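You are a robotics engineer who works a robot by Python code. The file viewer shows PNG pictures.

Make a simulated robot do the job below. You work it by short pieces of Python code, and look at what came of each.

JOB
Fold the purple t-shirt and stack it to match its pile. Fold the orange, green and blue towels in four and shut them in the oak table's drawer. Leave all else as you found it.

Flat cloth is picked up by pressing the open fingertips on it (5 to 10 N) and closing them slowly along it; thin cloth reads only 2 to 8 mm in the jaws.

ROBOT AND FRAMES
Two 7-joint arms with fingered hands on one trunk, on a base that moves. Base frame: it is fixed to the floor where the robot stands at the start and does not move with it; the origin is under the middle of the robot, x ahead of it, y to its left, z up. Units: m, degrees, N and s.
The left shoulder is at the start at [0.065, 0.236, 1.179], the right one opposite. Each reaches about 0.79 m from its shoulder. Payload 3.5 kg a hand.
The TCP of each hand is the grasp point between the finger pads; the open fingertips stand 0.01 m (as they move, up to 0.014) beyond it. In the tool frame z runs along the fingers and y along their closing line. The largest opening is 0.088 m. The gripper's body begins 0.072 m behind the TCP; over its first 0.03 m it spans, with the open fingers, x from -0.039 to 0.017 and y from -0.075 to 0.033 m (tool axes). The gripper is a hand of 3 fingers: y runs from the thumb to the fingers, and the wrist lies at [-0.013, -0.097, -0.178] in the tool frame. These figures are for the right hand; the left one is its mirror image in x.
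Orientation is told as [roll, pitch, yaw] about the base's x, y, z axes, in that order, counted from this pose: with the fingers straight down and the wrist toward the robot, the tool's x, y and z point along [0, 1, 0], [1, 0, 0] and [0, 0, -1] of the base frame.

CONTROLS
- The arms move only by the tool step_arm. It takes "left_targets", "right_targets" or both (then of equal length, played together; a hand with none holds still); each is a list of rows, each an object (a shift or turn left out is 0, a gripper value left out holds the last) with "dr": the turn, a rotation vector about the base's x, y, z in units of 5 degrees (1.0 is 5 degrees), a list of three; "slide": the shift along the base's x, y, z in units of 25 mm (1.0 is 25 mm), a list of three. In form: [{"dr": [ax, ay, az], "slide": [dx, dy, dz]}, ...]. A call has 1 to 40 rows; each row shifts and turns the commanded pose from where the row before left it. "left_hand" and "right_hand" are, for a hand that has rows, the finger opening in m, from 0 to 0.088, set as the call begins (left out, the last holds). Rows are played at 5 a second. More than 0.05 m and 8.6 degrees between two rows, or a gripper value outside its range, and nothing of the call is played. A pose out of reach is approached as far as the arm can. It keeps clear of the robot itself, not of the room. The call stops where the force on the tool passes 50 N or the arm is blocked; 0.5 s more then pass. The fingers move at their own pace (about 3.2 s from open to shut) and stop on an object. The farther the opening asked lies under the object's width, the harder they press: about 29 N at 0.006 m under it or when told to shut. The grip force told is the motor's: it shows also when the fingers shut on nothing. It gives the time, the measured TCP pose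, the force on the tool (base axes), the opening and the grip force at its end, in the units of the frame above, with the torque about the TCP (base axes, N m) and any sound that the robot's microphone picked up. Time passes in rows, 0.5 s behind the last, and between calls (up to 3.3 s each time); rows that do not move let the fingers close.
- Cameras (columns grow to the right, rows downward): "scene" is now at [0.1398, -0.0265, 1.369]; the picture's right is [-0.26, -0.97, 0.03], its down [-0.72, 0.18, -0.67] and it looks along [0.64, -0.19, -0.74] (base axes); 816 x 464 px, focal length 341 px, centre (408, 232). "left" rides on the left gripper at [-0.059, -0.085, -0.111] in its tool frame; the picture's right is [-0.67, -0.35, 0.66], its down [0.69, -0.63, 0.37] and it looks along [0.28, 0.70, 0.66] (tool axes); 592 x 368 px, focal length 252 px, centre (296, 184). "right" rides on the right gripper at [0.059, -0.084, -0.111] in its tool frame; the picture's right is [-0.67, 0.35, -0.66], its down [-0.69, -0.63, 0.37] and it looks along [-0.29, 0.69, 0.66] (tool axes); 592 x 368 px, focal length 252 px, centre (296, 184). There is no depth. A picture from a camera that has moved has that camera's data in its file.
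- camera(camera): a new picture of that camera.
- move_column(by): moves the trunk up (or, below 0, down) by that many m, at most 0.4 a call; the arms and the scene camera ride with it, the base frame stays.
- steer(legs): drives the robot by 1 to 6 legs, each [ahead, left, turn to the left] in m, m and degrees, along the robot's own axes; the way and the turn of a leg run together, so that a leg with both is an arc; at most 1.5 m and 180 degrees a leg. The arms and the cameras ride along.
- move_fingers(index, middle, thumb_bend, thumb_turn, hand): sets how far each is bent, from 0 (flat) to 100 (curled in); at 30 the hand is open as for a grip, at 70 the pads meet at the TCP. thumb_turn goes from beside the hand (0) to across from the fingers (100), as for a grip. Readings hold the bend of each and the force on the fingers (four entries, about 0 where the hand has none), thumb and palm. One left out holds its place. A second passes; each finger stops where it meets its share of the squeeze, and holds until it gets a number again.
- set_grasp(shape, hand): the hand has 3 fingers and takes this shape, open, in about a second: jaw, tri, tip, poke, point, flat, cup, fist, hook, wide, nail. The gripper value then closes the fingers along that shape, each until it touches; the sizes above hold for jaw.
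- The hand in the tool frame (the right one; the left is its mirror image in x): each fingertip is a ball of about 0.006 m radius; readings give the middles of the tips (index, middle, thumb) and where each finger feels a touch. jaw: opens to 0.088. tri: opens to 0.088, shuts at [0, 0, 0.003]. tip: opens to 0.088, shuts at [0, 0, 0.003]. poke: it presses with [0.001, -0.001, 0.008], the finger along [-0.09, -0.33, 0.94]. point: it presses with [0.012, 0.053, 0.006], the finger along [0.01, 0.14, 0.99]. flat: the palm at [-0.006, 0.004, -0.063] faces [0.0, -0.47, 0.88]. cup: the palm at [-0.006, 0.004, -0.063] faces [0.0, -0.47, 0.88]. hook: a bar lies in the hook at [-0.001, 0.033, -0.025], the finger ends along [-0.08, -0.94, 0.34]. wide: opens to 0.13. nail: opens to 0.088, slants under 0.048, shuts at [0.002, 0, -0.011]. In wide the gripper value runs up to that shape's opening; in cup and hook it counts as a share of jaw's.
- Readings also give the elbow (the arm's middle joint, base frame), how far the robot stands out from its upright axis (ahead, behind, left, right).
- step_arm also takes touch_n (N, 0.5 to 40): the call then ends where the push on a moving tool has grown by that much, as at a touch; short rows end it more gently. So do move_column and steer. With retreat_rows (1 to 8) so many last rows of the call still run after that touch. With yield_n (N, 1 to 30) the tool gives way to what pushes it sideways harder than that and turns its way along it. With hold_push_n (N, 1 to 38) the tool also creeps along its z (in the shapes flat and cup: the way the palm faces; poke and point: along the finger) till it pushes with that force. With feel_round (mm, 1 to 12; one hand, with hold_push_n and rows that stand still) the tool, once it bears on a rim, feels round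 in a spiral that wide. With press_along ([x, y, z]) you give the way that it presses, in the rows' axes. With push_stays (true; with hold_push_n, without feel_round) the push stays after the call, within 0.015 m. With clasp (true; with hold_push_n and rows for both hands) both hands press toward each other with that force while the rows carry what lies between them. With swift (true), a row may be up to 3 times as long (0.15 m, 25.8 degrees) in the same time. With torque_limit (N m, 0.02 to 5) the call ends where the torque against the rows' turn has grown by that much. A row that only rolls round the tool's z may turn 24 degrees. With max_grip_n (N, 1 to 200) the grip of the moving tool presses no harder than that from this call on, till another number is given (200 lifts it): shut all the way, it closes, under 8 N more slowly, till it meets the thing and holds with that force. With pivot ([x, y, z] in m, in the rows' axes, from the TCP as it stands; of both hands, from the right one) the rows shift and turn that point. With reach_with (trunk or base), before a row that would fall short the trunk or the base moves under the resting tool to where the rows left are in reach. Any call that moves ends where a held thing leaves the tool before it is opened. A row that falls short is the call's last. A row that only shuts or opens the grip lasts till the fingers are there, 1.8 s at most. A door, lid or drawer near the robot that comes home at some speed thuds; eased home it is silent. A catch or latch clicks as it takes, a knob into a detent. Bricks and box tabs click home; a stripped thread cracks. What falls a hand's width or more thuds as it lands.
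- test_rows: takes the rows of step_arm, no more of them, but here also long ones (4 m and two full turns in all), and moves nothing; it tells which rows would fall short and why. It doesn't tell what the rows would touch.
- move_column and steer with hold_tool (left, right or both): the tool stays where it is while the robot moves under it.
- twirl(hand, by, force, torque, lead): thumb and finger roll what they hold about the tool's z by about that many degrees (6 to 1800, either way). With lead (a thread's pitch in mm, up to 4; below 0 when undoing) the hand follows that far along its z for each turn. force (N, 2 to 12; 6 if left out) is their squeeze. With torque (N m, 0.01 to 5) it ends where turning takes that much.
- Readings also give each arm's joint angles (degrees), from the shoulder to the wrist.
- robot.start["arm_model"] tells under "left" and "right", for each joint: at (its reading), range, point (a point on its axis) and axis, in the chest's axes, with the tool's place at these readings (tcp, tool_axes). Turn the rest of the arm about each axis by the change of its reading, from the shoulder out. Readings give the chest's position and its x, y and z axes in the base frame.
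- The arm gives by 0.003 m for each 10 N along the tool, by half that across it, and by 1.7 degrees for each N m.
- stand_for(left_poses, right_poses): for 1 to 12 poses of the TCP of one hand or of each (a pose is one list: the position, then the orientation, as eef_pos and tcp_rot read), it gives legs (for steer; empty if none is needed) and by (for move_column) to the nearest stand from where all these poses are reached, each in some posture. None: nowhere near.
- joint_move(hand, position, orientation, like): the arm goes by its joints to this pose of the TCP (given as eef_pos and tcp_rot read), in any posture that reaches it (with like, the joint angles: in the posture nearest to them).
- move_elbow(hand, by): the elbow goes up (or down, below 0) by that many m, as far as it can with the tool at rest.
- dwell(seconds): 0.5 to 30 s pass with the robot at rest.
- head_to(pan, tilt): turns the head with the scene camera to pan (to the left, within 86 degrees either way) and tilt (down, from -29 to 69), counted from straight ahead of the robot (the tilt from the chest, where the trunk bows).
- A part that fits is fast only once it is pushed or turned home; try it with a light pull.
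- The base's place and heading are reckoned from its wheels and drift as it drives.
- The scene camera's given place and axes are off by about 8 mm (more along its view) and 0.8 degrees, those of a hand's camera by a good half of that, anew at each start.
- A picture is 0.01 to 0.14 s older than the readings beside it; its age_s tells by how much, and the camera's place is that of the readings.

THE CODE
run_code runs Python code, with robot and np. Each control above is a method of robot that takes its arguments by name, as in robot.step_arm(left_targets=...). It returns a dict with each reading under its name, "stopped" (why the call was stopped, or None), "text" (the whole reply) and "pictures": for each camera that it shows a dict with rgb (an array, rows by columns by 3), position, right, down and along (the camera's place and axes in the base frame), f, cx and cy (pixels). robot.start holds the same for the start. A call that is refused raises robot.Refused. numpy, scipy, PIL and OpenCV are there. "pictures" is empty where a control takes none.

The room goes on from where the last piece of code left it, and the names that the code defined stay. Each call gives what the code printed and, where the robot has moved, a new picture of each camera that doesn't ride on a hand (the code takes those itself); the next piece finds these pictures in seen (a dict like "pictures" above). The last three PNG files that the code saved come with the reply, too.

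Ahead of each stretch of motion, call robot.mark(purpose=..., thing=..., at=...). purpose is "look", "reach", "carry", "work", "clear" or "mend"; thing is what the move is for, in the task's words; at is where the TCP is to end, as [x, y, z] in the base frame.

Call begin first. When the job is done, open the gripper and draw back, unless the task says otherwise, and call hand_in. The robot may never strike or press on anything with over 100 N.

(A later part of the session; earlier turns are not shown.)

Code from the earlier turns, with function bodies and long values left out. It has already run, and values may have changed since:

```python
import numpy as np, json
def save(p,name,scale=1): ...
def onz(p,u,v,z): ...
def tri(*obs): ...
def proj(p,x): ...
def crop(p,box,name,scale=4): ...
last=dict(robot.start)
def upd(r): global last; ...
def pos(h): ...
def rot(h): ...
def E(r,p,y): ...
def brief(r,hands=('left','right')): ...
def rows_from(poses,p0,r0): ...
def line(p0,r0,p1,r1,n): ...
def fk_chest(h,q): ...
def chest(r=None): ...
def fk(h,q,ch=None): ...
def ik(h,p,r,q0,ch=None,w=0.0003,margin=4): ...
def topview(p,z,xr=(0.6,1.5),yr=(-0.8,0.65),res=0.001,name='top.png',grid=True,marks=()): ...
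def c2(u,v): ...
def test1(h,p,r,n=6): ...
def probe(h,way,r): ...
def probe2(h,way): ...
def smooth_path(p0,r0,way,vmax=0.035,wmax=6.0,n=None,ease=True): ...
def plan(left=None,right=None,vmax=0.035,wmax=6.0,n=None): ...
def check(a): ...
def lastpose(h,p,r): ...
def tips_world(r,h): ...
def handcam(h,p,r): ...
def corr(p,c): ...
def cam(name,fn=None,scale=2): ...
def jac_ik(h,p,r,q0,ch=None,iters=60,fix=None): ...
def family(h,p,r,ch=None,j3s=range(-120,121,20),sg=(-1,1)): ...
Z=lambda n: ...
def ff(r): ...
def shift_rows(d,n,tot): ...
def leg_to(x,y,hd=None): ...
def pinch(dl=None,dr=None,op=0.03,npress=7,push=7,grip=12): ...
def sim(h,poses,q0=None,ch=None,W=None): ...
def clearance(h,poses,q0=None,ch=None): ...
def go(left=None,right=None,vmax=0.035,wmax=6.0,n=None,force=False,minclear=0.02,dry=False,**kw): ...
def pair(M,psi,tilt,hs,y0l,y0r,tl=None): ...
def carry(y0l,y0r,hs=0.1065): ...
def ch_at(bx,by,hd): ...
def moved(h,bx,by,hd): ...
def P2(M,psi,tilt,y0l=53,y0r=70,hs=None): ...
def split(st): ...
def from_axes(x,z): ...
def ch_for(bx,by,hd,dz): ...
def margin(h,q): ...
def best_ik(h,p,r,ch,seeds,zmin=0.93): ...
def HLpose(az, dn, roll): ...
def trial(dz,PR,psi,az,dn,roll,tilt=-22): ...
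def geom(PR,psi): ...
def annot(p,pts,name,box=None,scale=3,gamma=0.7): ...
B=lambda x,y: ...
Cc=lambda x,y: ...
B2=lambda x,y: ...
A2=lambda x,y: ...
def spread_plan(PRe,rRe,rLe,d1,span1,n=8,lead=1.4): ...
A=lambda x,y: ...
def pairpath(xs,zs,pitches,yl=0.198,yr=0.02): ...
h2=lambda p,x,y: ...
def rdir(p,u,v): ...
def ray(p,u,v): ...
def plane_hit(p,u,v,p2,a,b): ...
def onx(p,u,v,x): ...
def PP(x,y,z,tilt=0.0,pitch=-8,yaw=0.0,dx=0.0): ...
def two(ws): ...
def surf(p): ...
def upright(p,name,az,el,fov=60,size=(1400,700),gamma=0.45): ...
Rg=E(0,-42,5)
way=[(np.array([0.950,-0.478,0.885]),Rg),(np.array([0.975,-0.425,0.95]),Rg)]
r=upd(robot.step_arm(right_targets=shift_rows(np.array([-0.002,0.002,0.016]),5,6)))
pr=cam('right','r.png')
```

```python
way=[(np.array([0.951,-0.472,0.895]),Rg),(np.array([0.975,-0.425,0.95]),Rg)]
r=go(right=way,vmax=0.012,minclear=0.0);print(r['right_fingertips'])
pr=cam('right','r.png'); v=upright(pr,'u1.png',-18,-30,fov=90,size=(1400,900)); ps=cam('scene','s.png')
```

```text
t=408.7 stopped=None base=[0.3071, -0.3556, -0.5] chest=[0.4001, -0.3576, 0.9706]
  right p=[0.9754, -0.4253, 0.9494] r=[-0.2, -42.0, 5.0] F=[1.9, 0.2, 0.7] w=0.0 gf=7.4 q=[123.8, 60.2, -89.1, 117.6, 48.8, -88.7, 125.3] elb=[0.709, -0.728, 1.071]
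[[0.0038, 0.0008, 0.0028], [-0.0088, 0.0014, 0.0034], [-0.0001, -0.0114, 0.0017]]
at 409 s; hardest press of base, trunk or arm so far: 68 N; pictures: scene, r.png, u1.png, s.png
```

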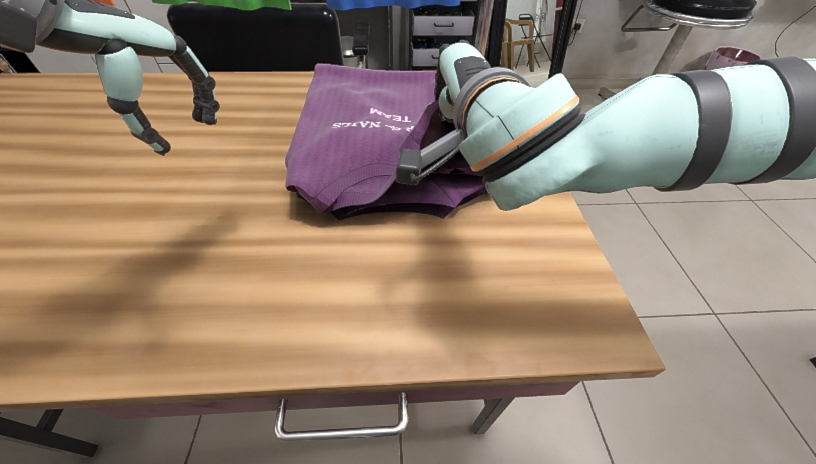

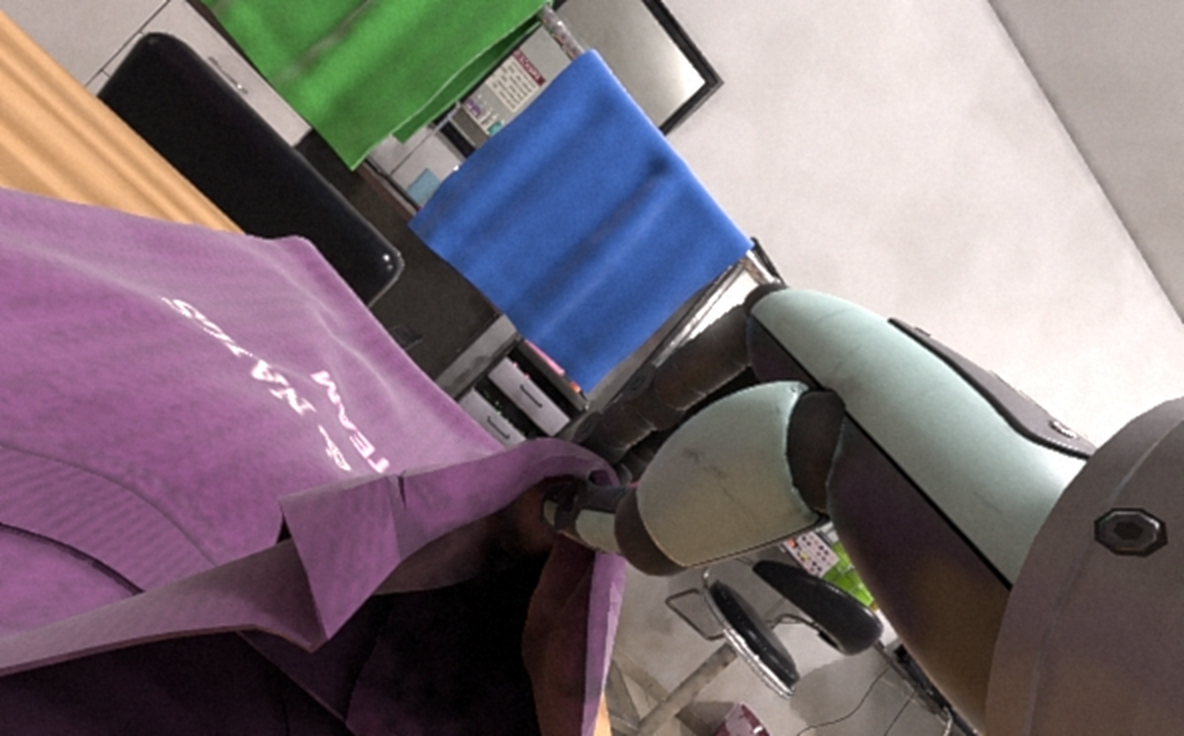

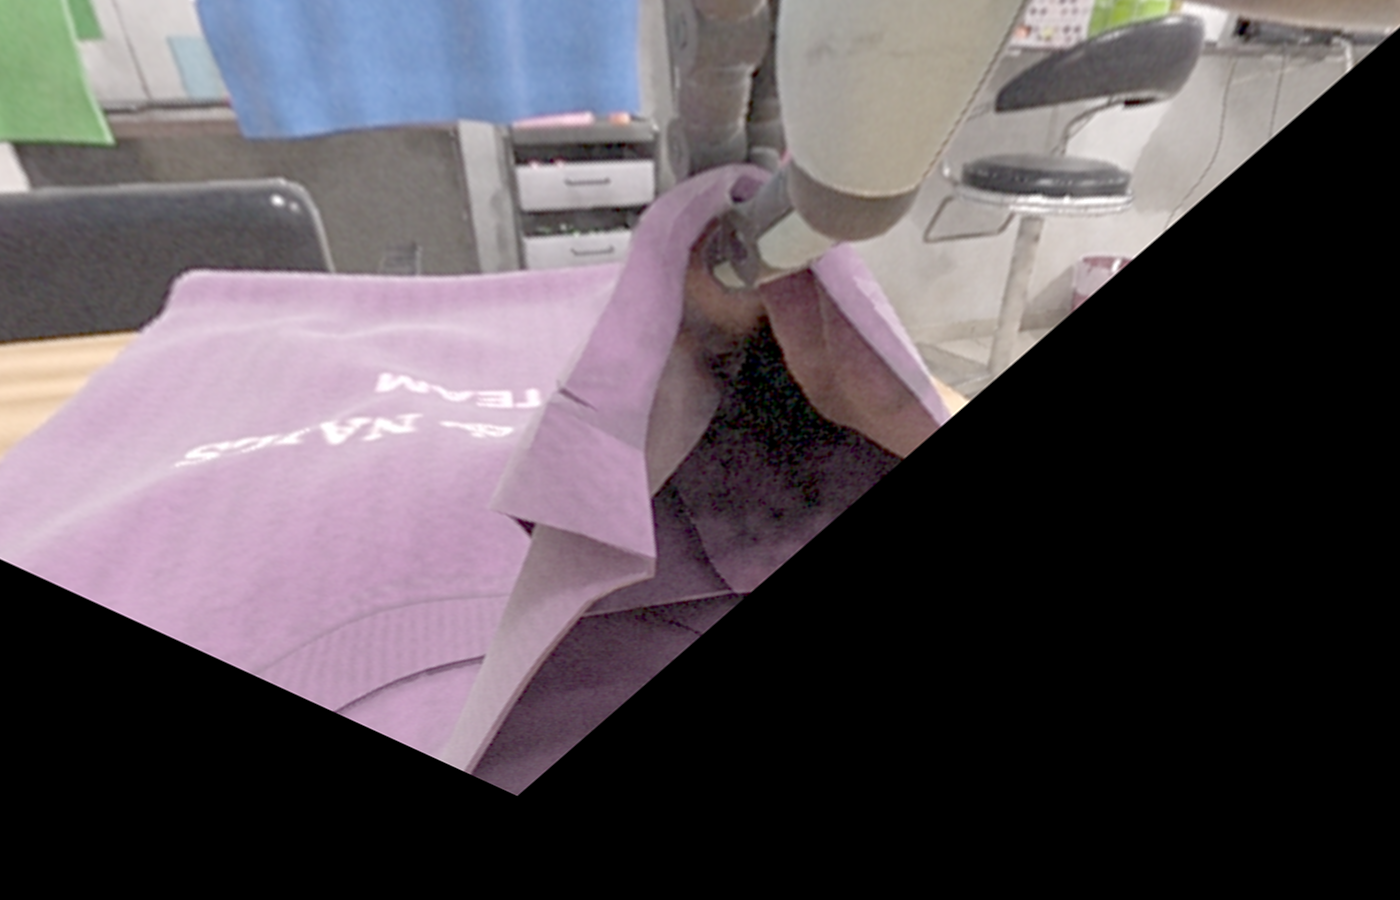

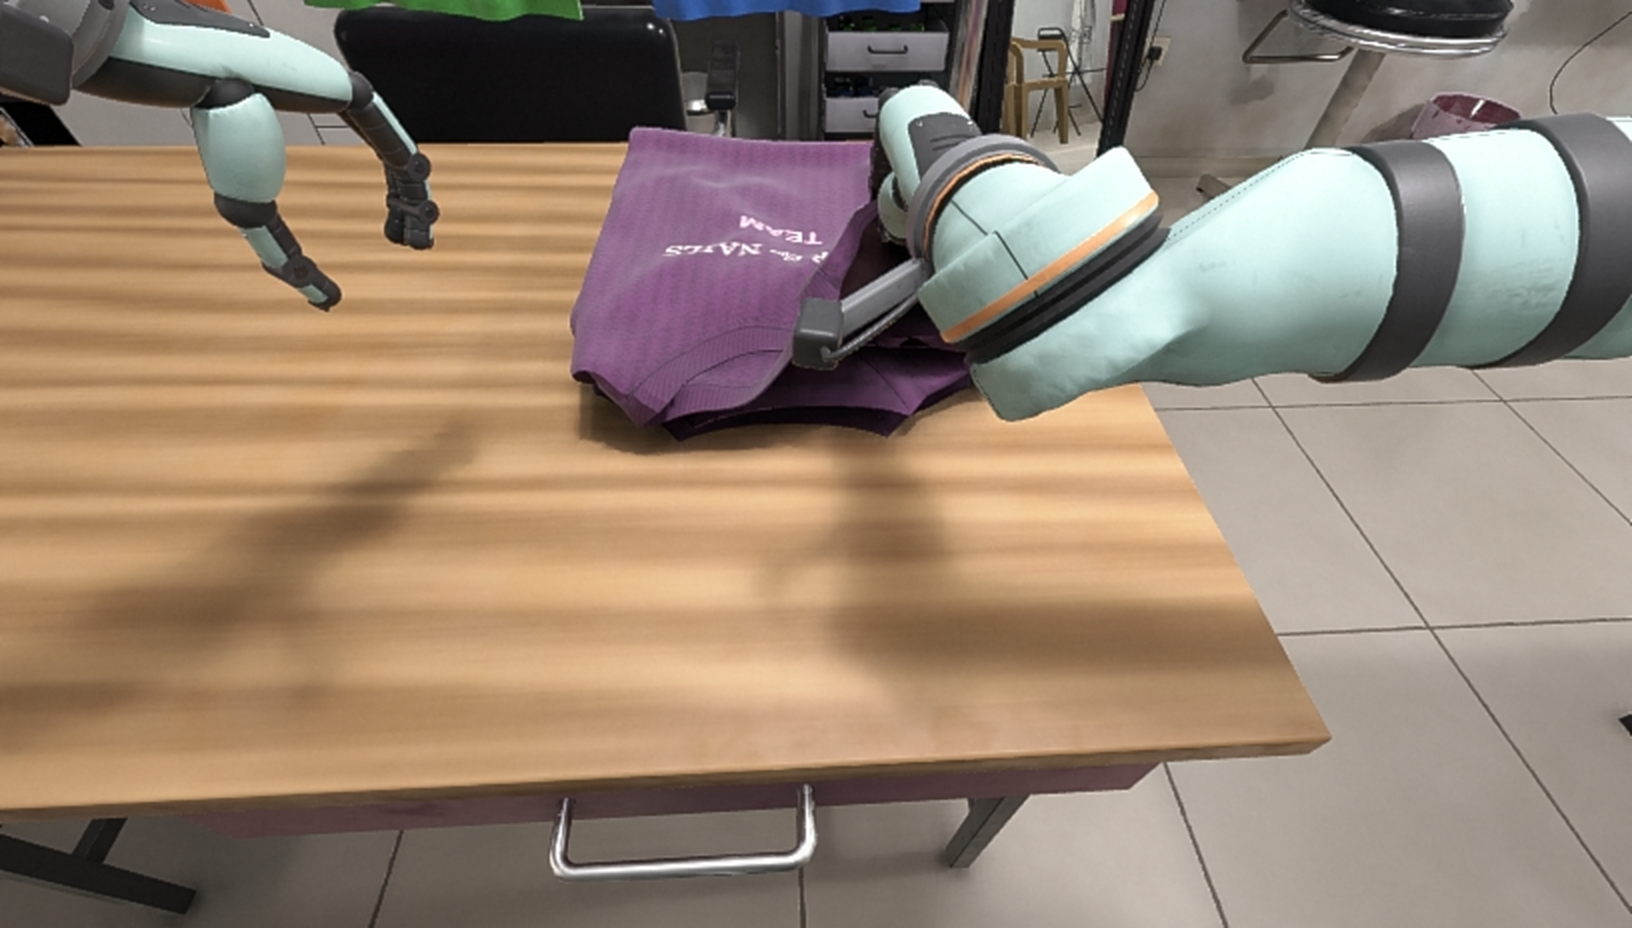

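```python
def camavg(name,n=12):
    p=cam(name);acc=np.asarray(p['rgb']).astype(np.float32)
    for i in range(n-1): acc+=np.asarray(robot.camera(camera=name)['pictures'][name]['rgb']).astype(np.float32)
    p=dict(p);p['rgb']=acc/n;return p
pr=camavg('right',16);ps=camavg('scene',8);pl=camavg('left',4)
v=upright(pr,'u1.png',-22,-38,fov=70,size=(1300,900),gamma=0.33)
annot(ps,[],'s.png',box=(340,60,560,240),scale=6,gamma=0.45)
v2=upright(pl,'u2.png',-50,-40,fov=80,size=(1300,900),gamma=0.6)
```

```text
at 409 s; hardest press of base, trunk or arm so far: 68 N; pictures: u1.png, s.png, u2.png
```

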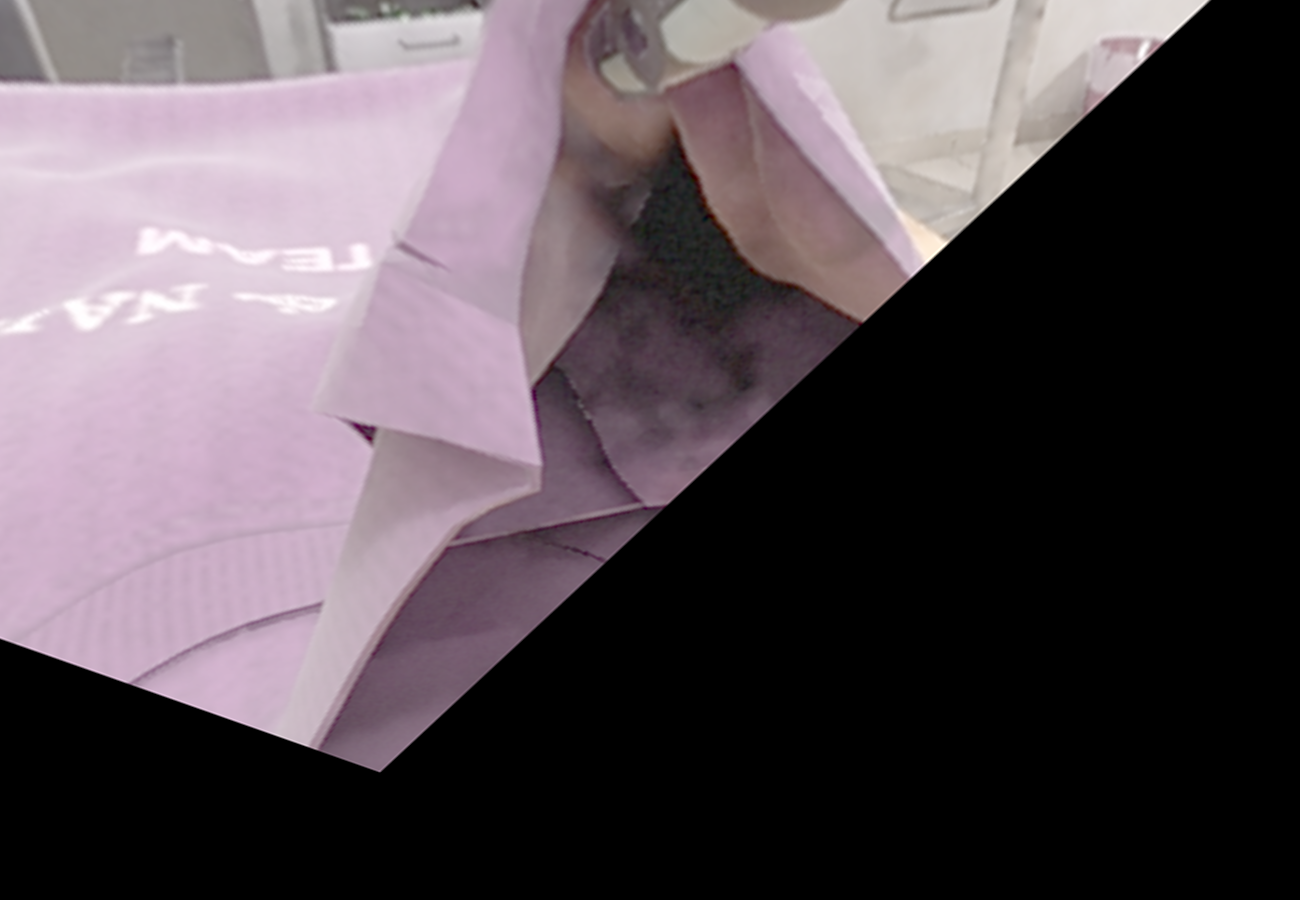

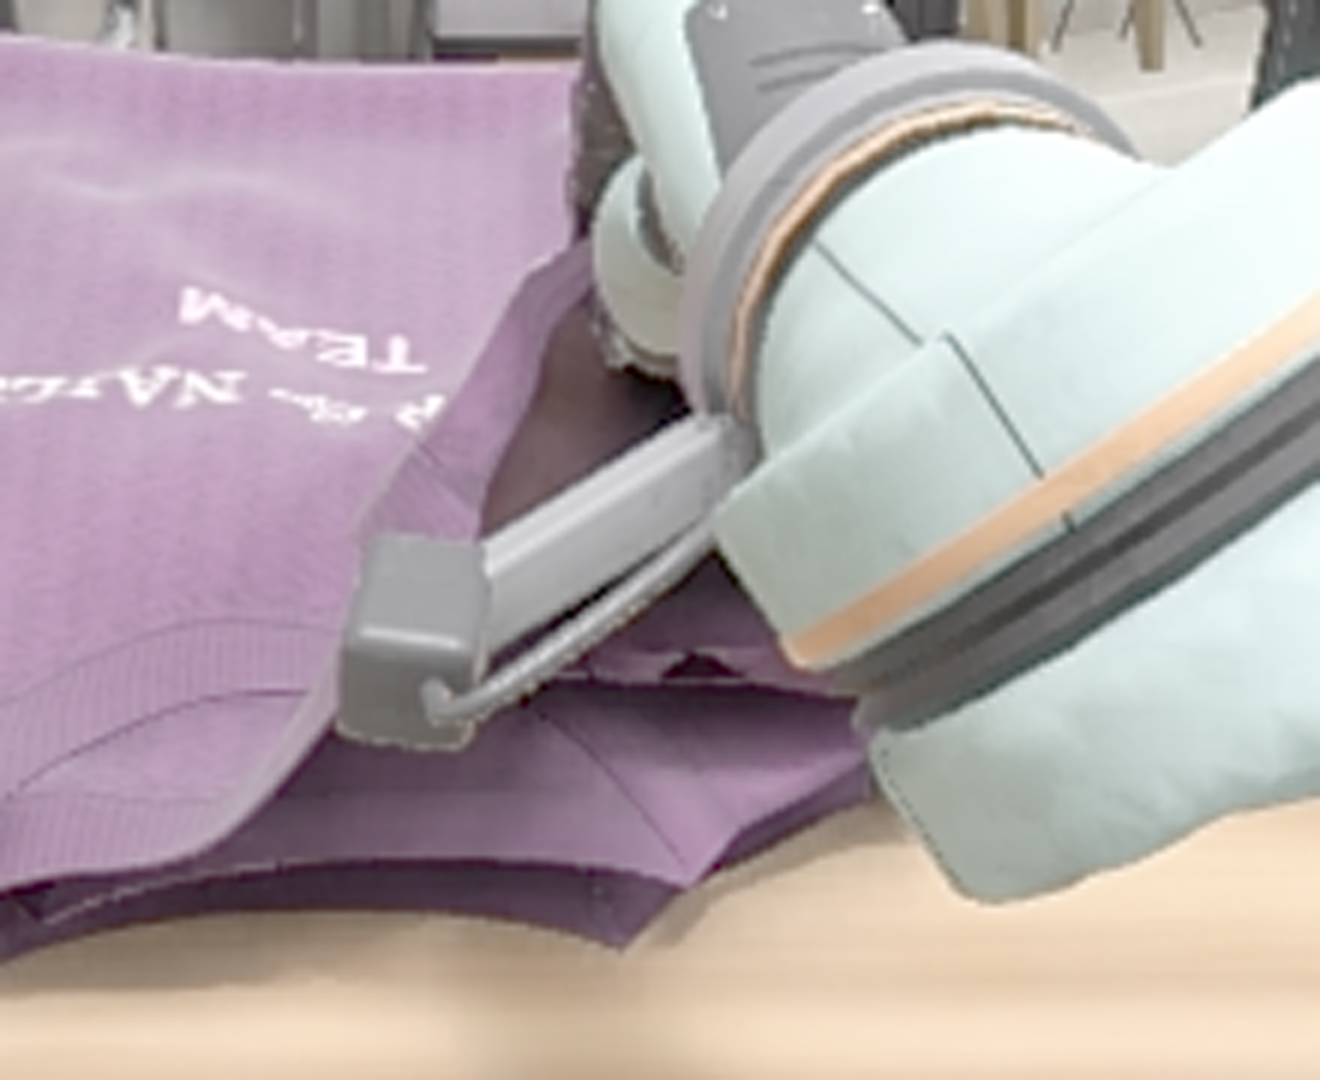

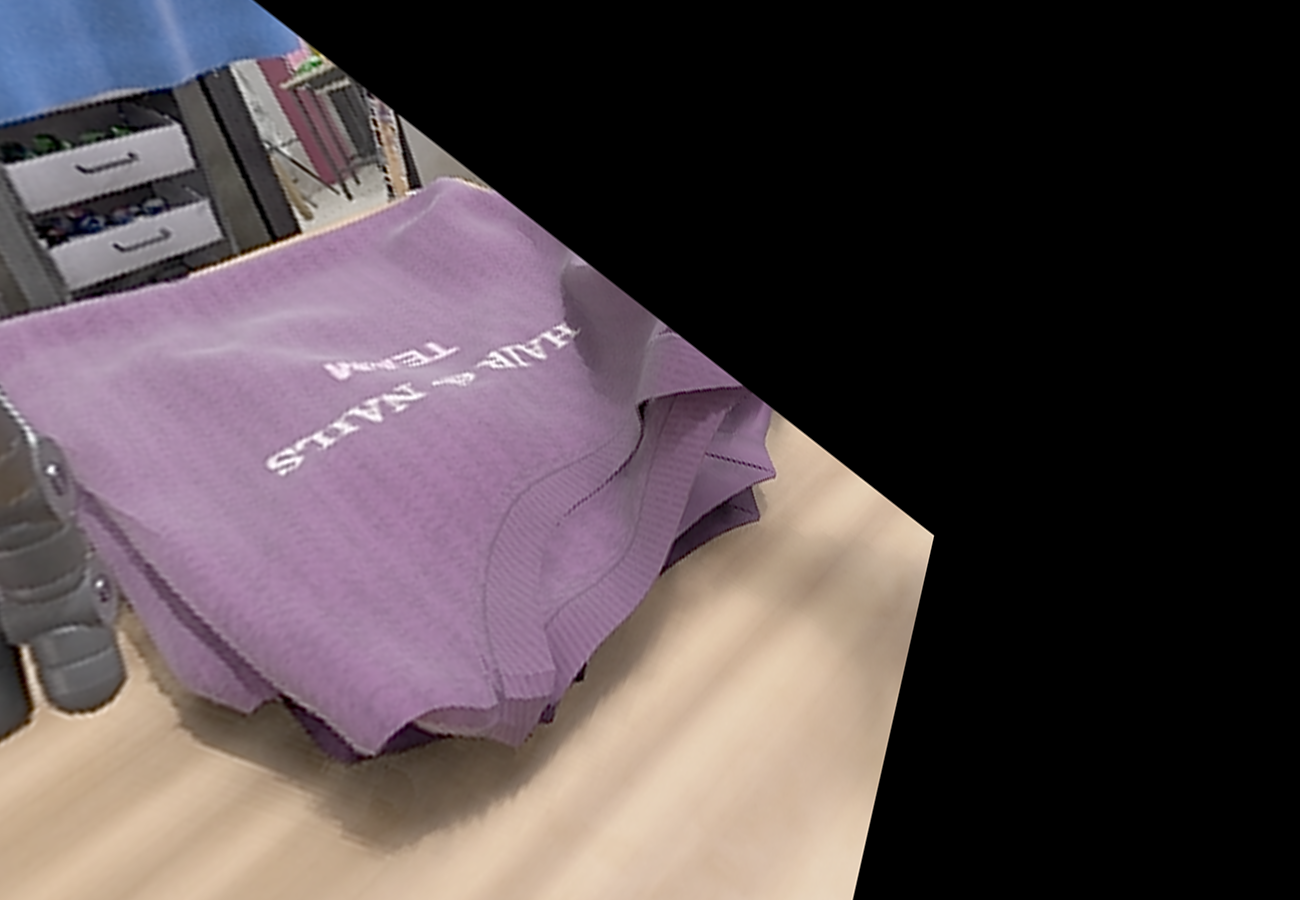

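```python
import os,glob
print(sorted(glob.glob('*.png'),key=os.path.getmtime))
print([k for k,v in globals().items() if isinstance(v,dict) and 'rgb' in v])
p0=robot.start['pictures']['scene']
topview(p0,0.805,(0.55,1.5),(-0.8,0.7),0.0011,'top.png');
```

```text
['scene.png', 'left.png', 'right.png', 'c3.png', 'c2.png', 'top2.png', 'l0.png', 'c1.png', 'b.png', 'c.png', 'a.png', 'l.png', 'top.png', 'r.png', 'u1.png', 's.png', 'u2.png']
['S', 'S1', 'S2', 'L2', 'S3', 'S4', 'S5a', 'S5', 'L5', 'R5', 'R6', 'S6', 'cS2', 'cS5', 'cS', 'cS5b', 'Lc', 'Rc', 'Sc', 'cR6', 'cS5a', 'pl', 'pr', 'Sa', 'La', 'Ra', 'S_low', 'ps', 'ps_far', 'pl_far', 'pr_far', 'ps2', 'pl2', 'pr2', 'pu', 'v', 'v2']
at 409 s; hardest press of base, trunk or arm so far: 68 N; pictures: top.png
```

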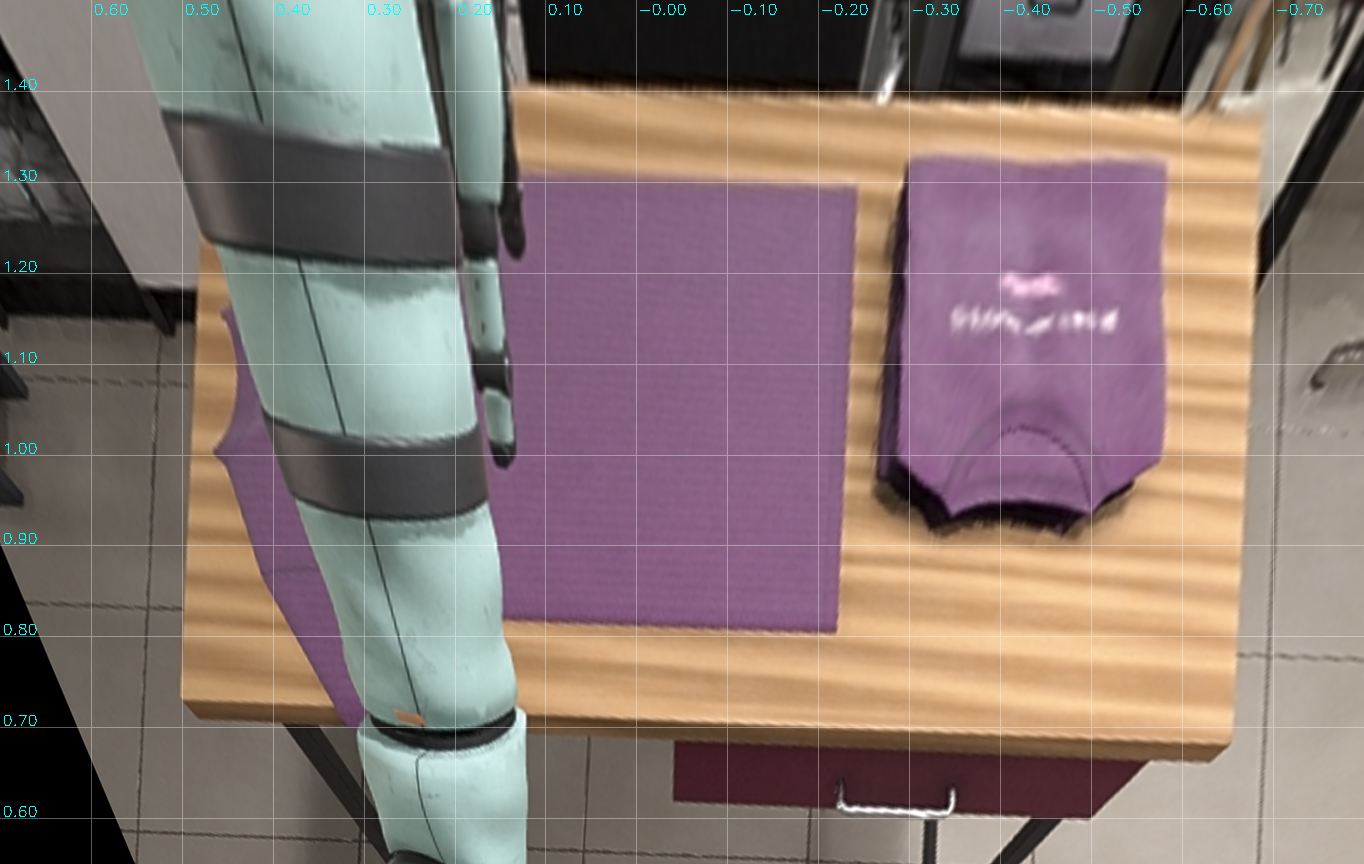

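```python
robot.mark(purpose='mend',thing='purple t-shirt',at=[1.015,-0.405,1.012])
way=[(np.array([1.015,-0.405,1.012]),E(0,-28,5))]
r=go(right=way,vmax=0.012,wmax=2.5,minclear=0.0);print(r['right_fingertips'])
pr=camavg('right',10);ps=camavg('scene',4)
v=upright(pr,'u1.png',-18,-42,fov=85,size=(1300,900),gamma=0.4)
annot(ps,[],'s.png',box=(300,0,580,240),scale=4,gamma=0.5)
```

```text
t=410.9 stopped=None base=[0.3071, -0.3556, -0.5] chest=[0.4001, -0.3575, 0.9713]
  right p=[1.0154, -0.4049, 1.0119] r=[0.5, -28.2, 4.4] F=[0.2, -0.9, -0.5] w=0.0 gf=7.3 q=[133.4, 53.9, -86.1, 94.6, 74.8, -77.7, 100.1] elb=[0.71, -0.688, 1.113]
[[0.0038, 0.0008, 0.0028], [-0.0088, 0.0014, 0.0034], [-0.0005, -0.0117, 0.0031]]
at 411 s; hardest press of base, trunk or arm so far: 68 N; pictures: scene, u1.png, s.png
```

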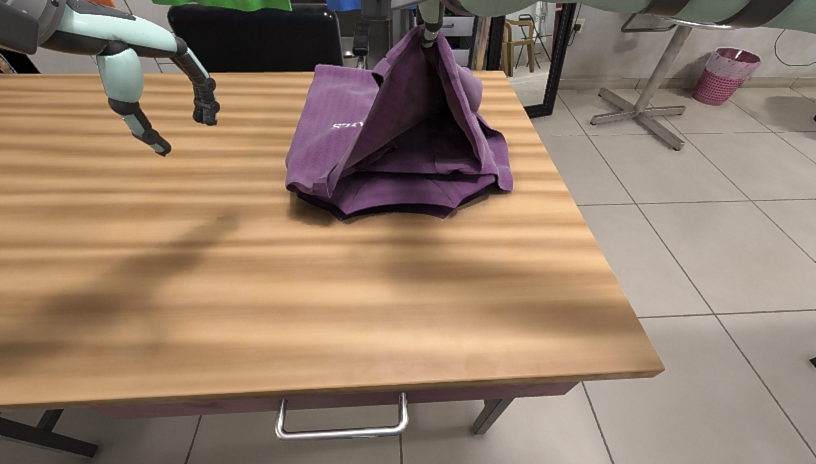

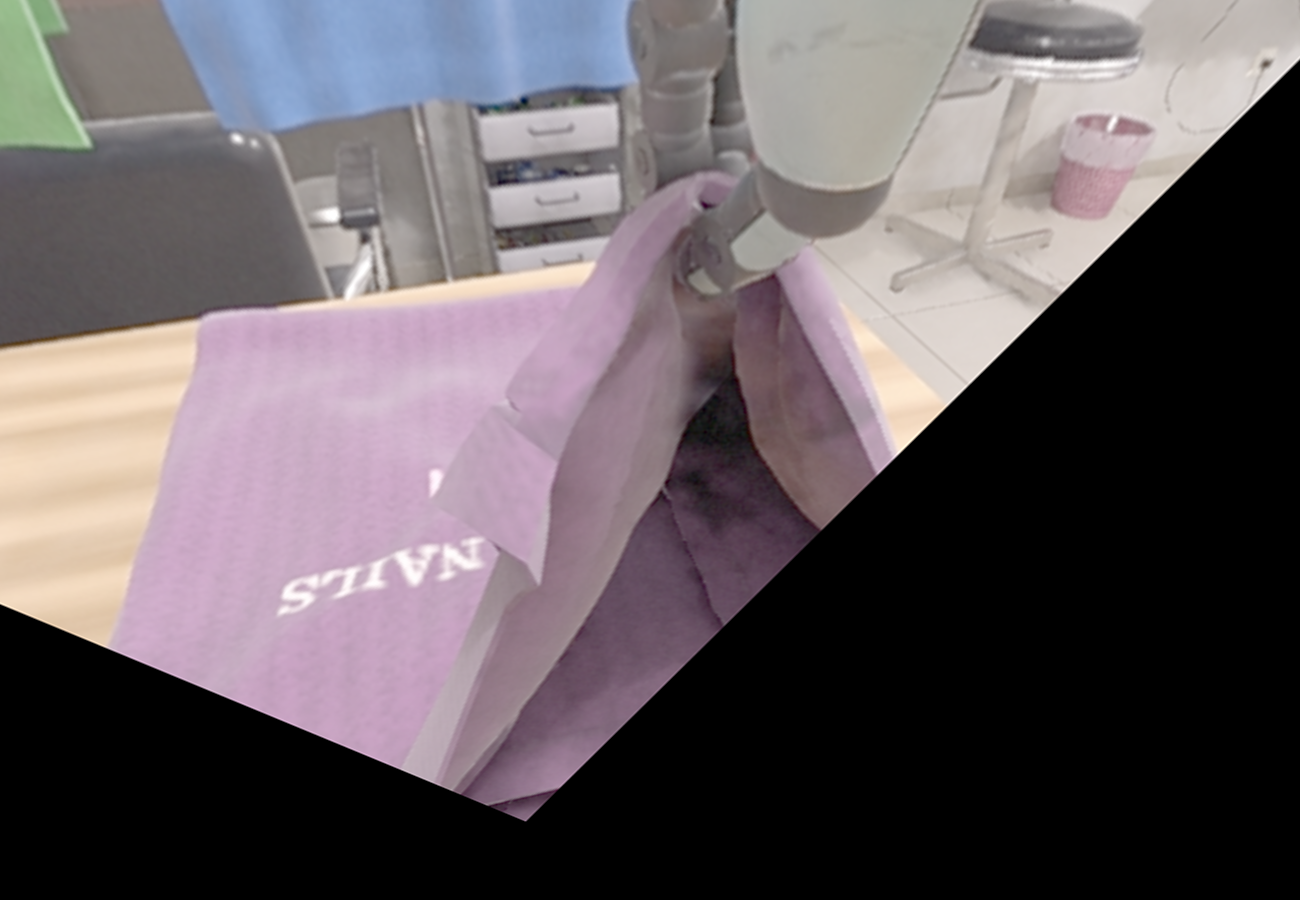

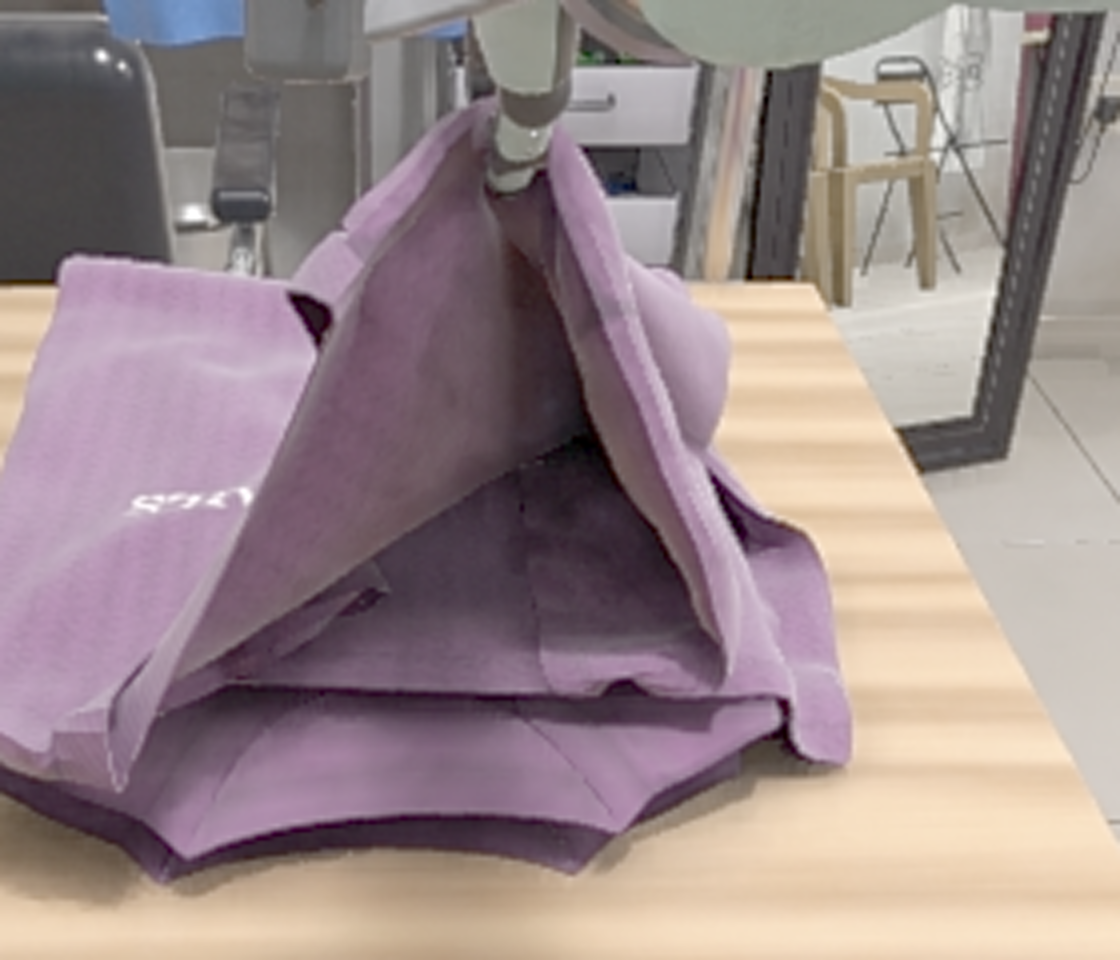

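```python
ps=camavg('scene',20)
annot(ps,[],'s.png',box=(410,30,540,220),scale=7,gamma=0.55)
def c4(u,v): return 300+u/4,v/4
for nm,(u,v),zs in [('droop tip',(850,760),(0.805,0.82)),('droop top',(805,535),(0.82,0.84)),('hem right',(785,700),(0.835,0.845)),('wall foot',(725,680),(0.845,0.86)),('flap edge hem',(550,690),(0.845,)),('pile corner',(740,775),(0.805,0.82)),('hole',(735,515),(0.845,0.86)),('hem left',(225,685),(0.845,))]:
    print(nm,[onz(ps,*c4(u,v),z).round(3) for z in zs])
topview(ps,0.84,(0.85,1.35),(-0.65,-0.15),0.0005,'top.png');
```

```text
droop tip [array([ 0.979, -0.546,  0.805]), array([ 0.963, -0.538,  0.82 ])]
droop top [array([ 1.11 , -0.556,  0.82 ]), array([ 1.079, -0.544,  0.84 ])]
hem right [array([ 0.979, -0.515,  0.835]), array([ 0.967, -0.51 ,  0.845])]
wall foot [array([ 0.979, -0.491,  0.845]), array([ 0.96 , -0.484,  0.86 ])]
flap edge hem [array([ 0.975, -0.427,  0.845])]
pile corner [array([ 0.972, -0.502,  0.805]), array([ 0.956, -0.496,  0.82 ])]
hole [array([ 1.086, -0.515,  0.845]), array([ 1.062, -0.508,  0.86 ])]
hem left [array([ 0.981, -0.312,  0.845])]
at 411 s; hardest press of base, trunk or arm so far: 68 N; pictures: s.png, top.png
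```

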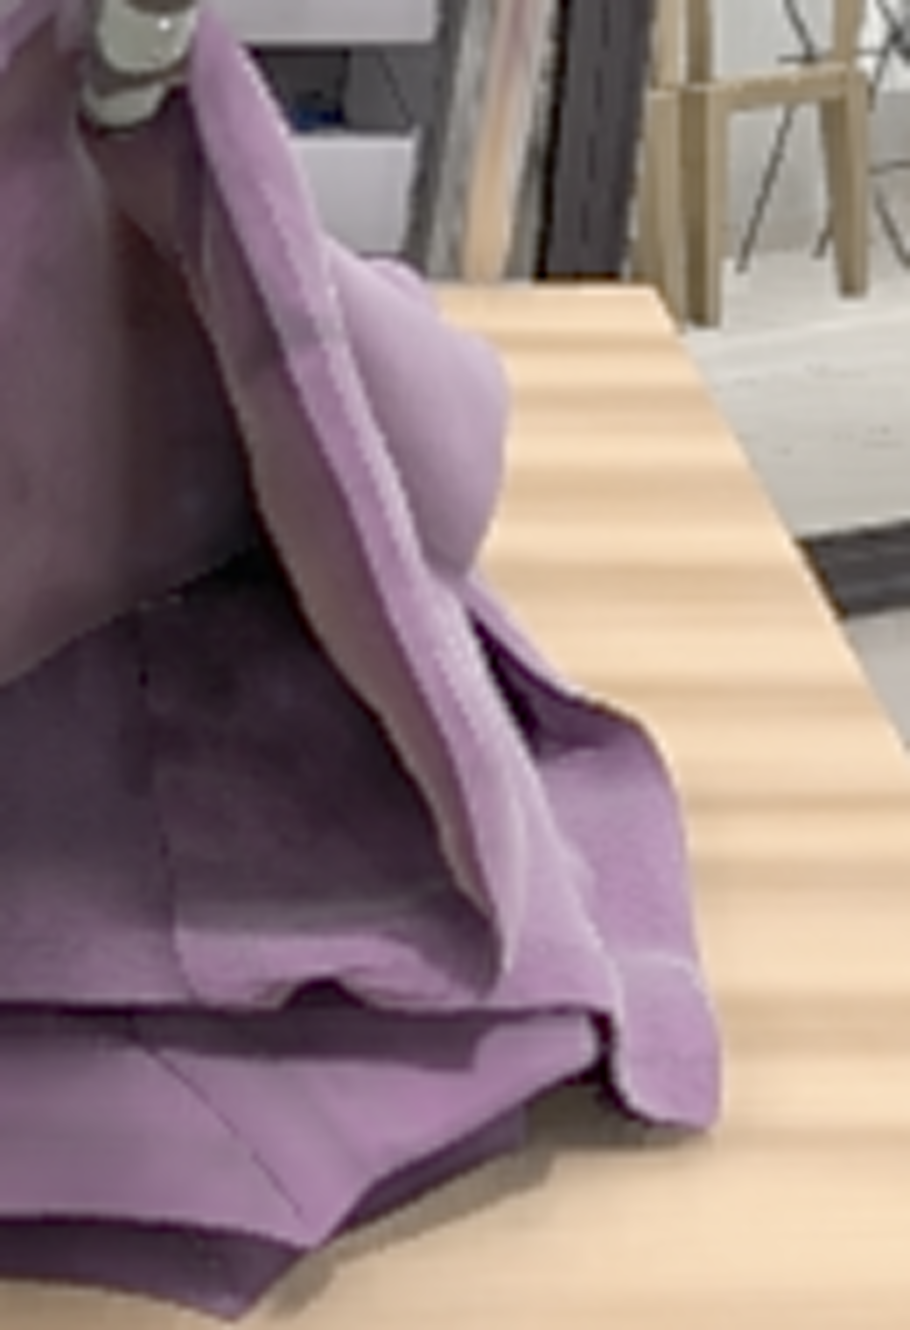

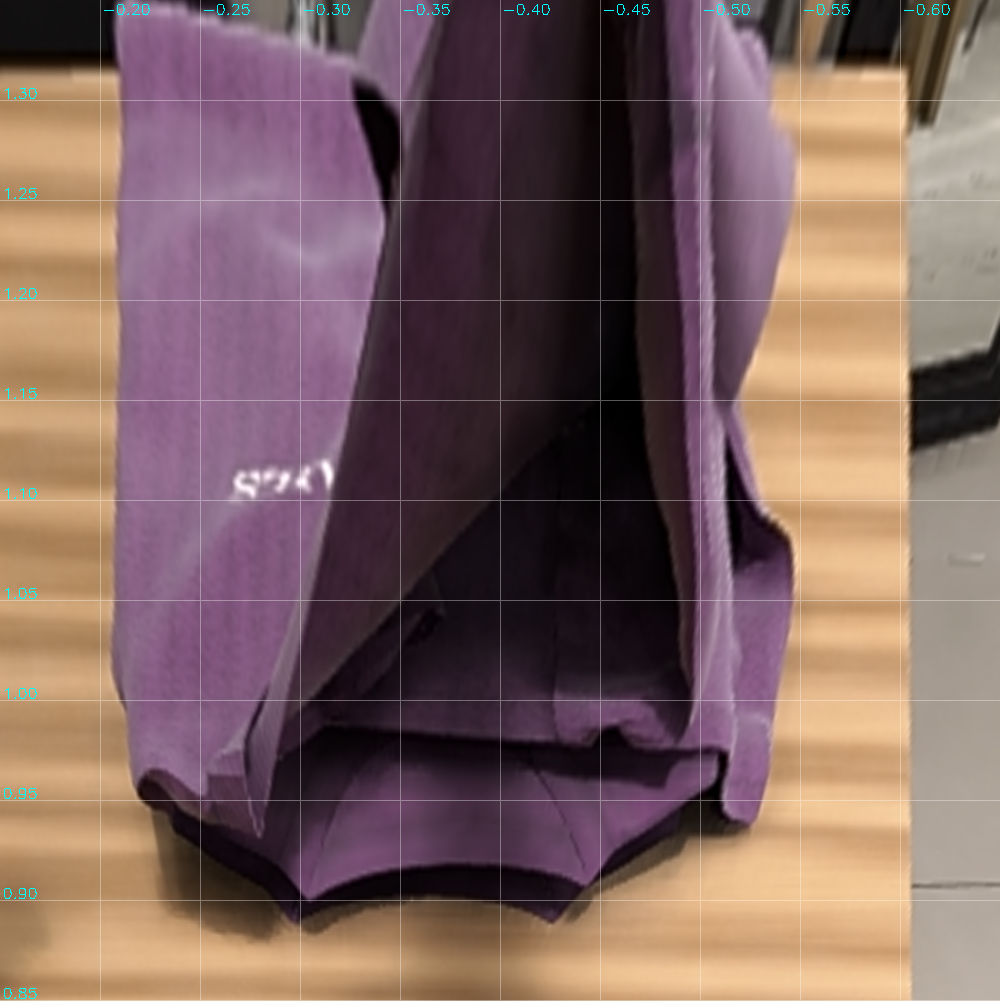

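```python
robot.mark(purpose='mend',thing='purple t-shirt',at=[1.075,-0.33,1.037])
way=[(np.array([1.045,-0.368,1.031]),E(0,-28,12)),(np.array([1.075,-0.33,1.037]),E(0,-28,20))]
go(right=way,vmax=0.012,wmax=2.5,dry=True)
r=go(right=way,vmax=0.012,wmax=2.5,minclear=0.0);print(r['right_fingertips'])
ps=camavg('scene',8)
annot(ps,[],'s.png',box=(270,0,550,240),scale=4,gamma=0.5)
topview(ps,0.84,(0.85,1.35),(-0.65,-0.15),0.0005,'top.png');
```

```text
clear right 0.21 (10, np.float64(0.8)) end q [131.  40. -81.  66.  80. -57.  65.] elbow [ 0.739 -0.616  1.093] maxerr 0.0001
rows 11 ok True
t=413.8 stopped=None base=[0.3071, -0.3556, -0.5] chest=[0.4003, -0.3572, 0.9713]
  right p=[1.0747, -0.33, 1.0368] r=[-0.5, -28.0, 20.4] F=[0.0, 0.2, -0.7] w=0.0 gf=6.4 q=[130.6, 39.4, -79.4, 65.9, 80.0, -58.0, 64.8] elb=[0.735, -0.618, 1.093]
[[0.0038, 0.0008, 0.0028], [-0.0088, 0.0014, 0.0034], [-0.0005, -0.0117, 0.0031]]
at 415 s; hardest press of base, trunk or arm so far: 68 N; pictures: scene, s.png, top.png
```

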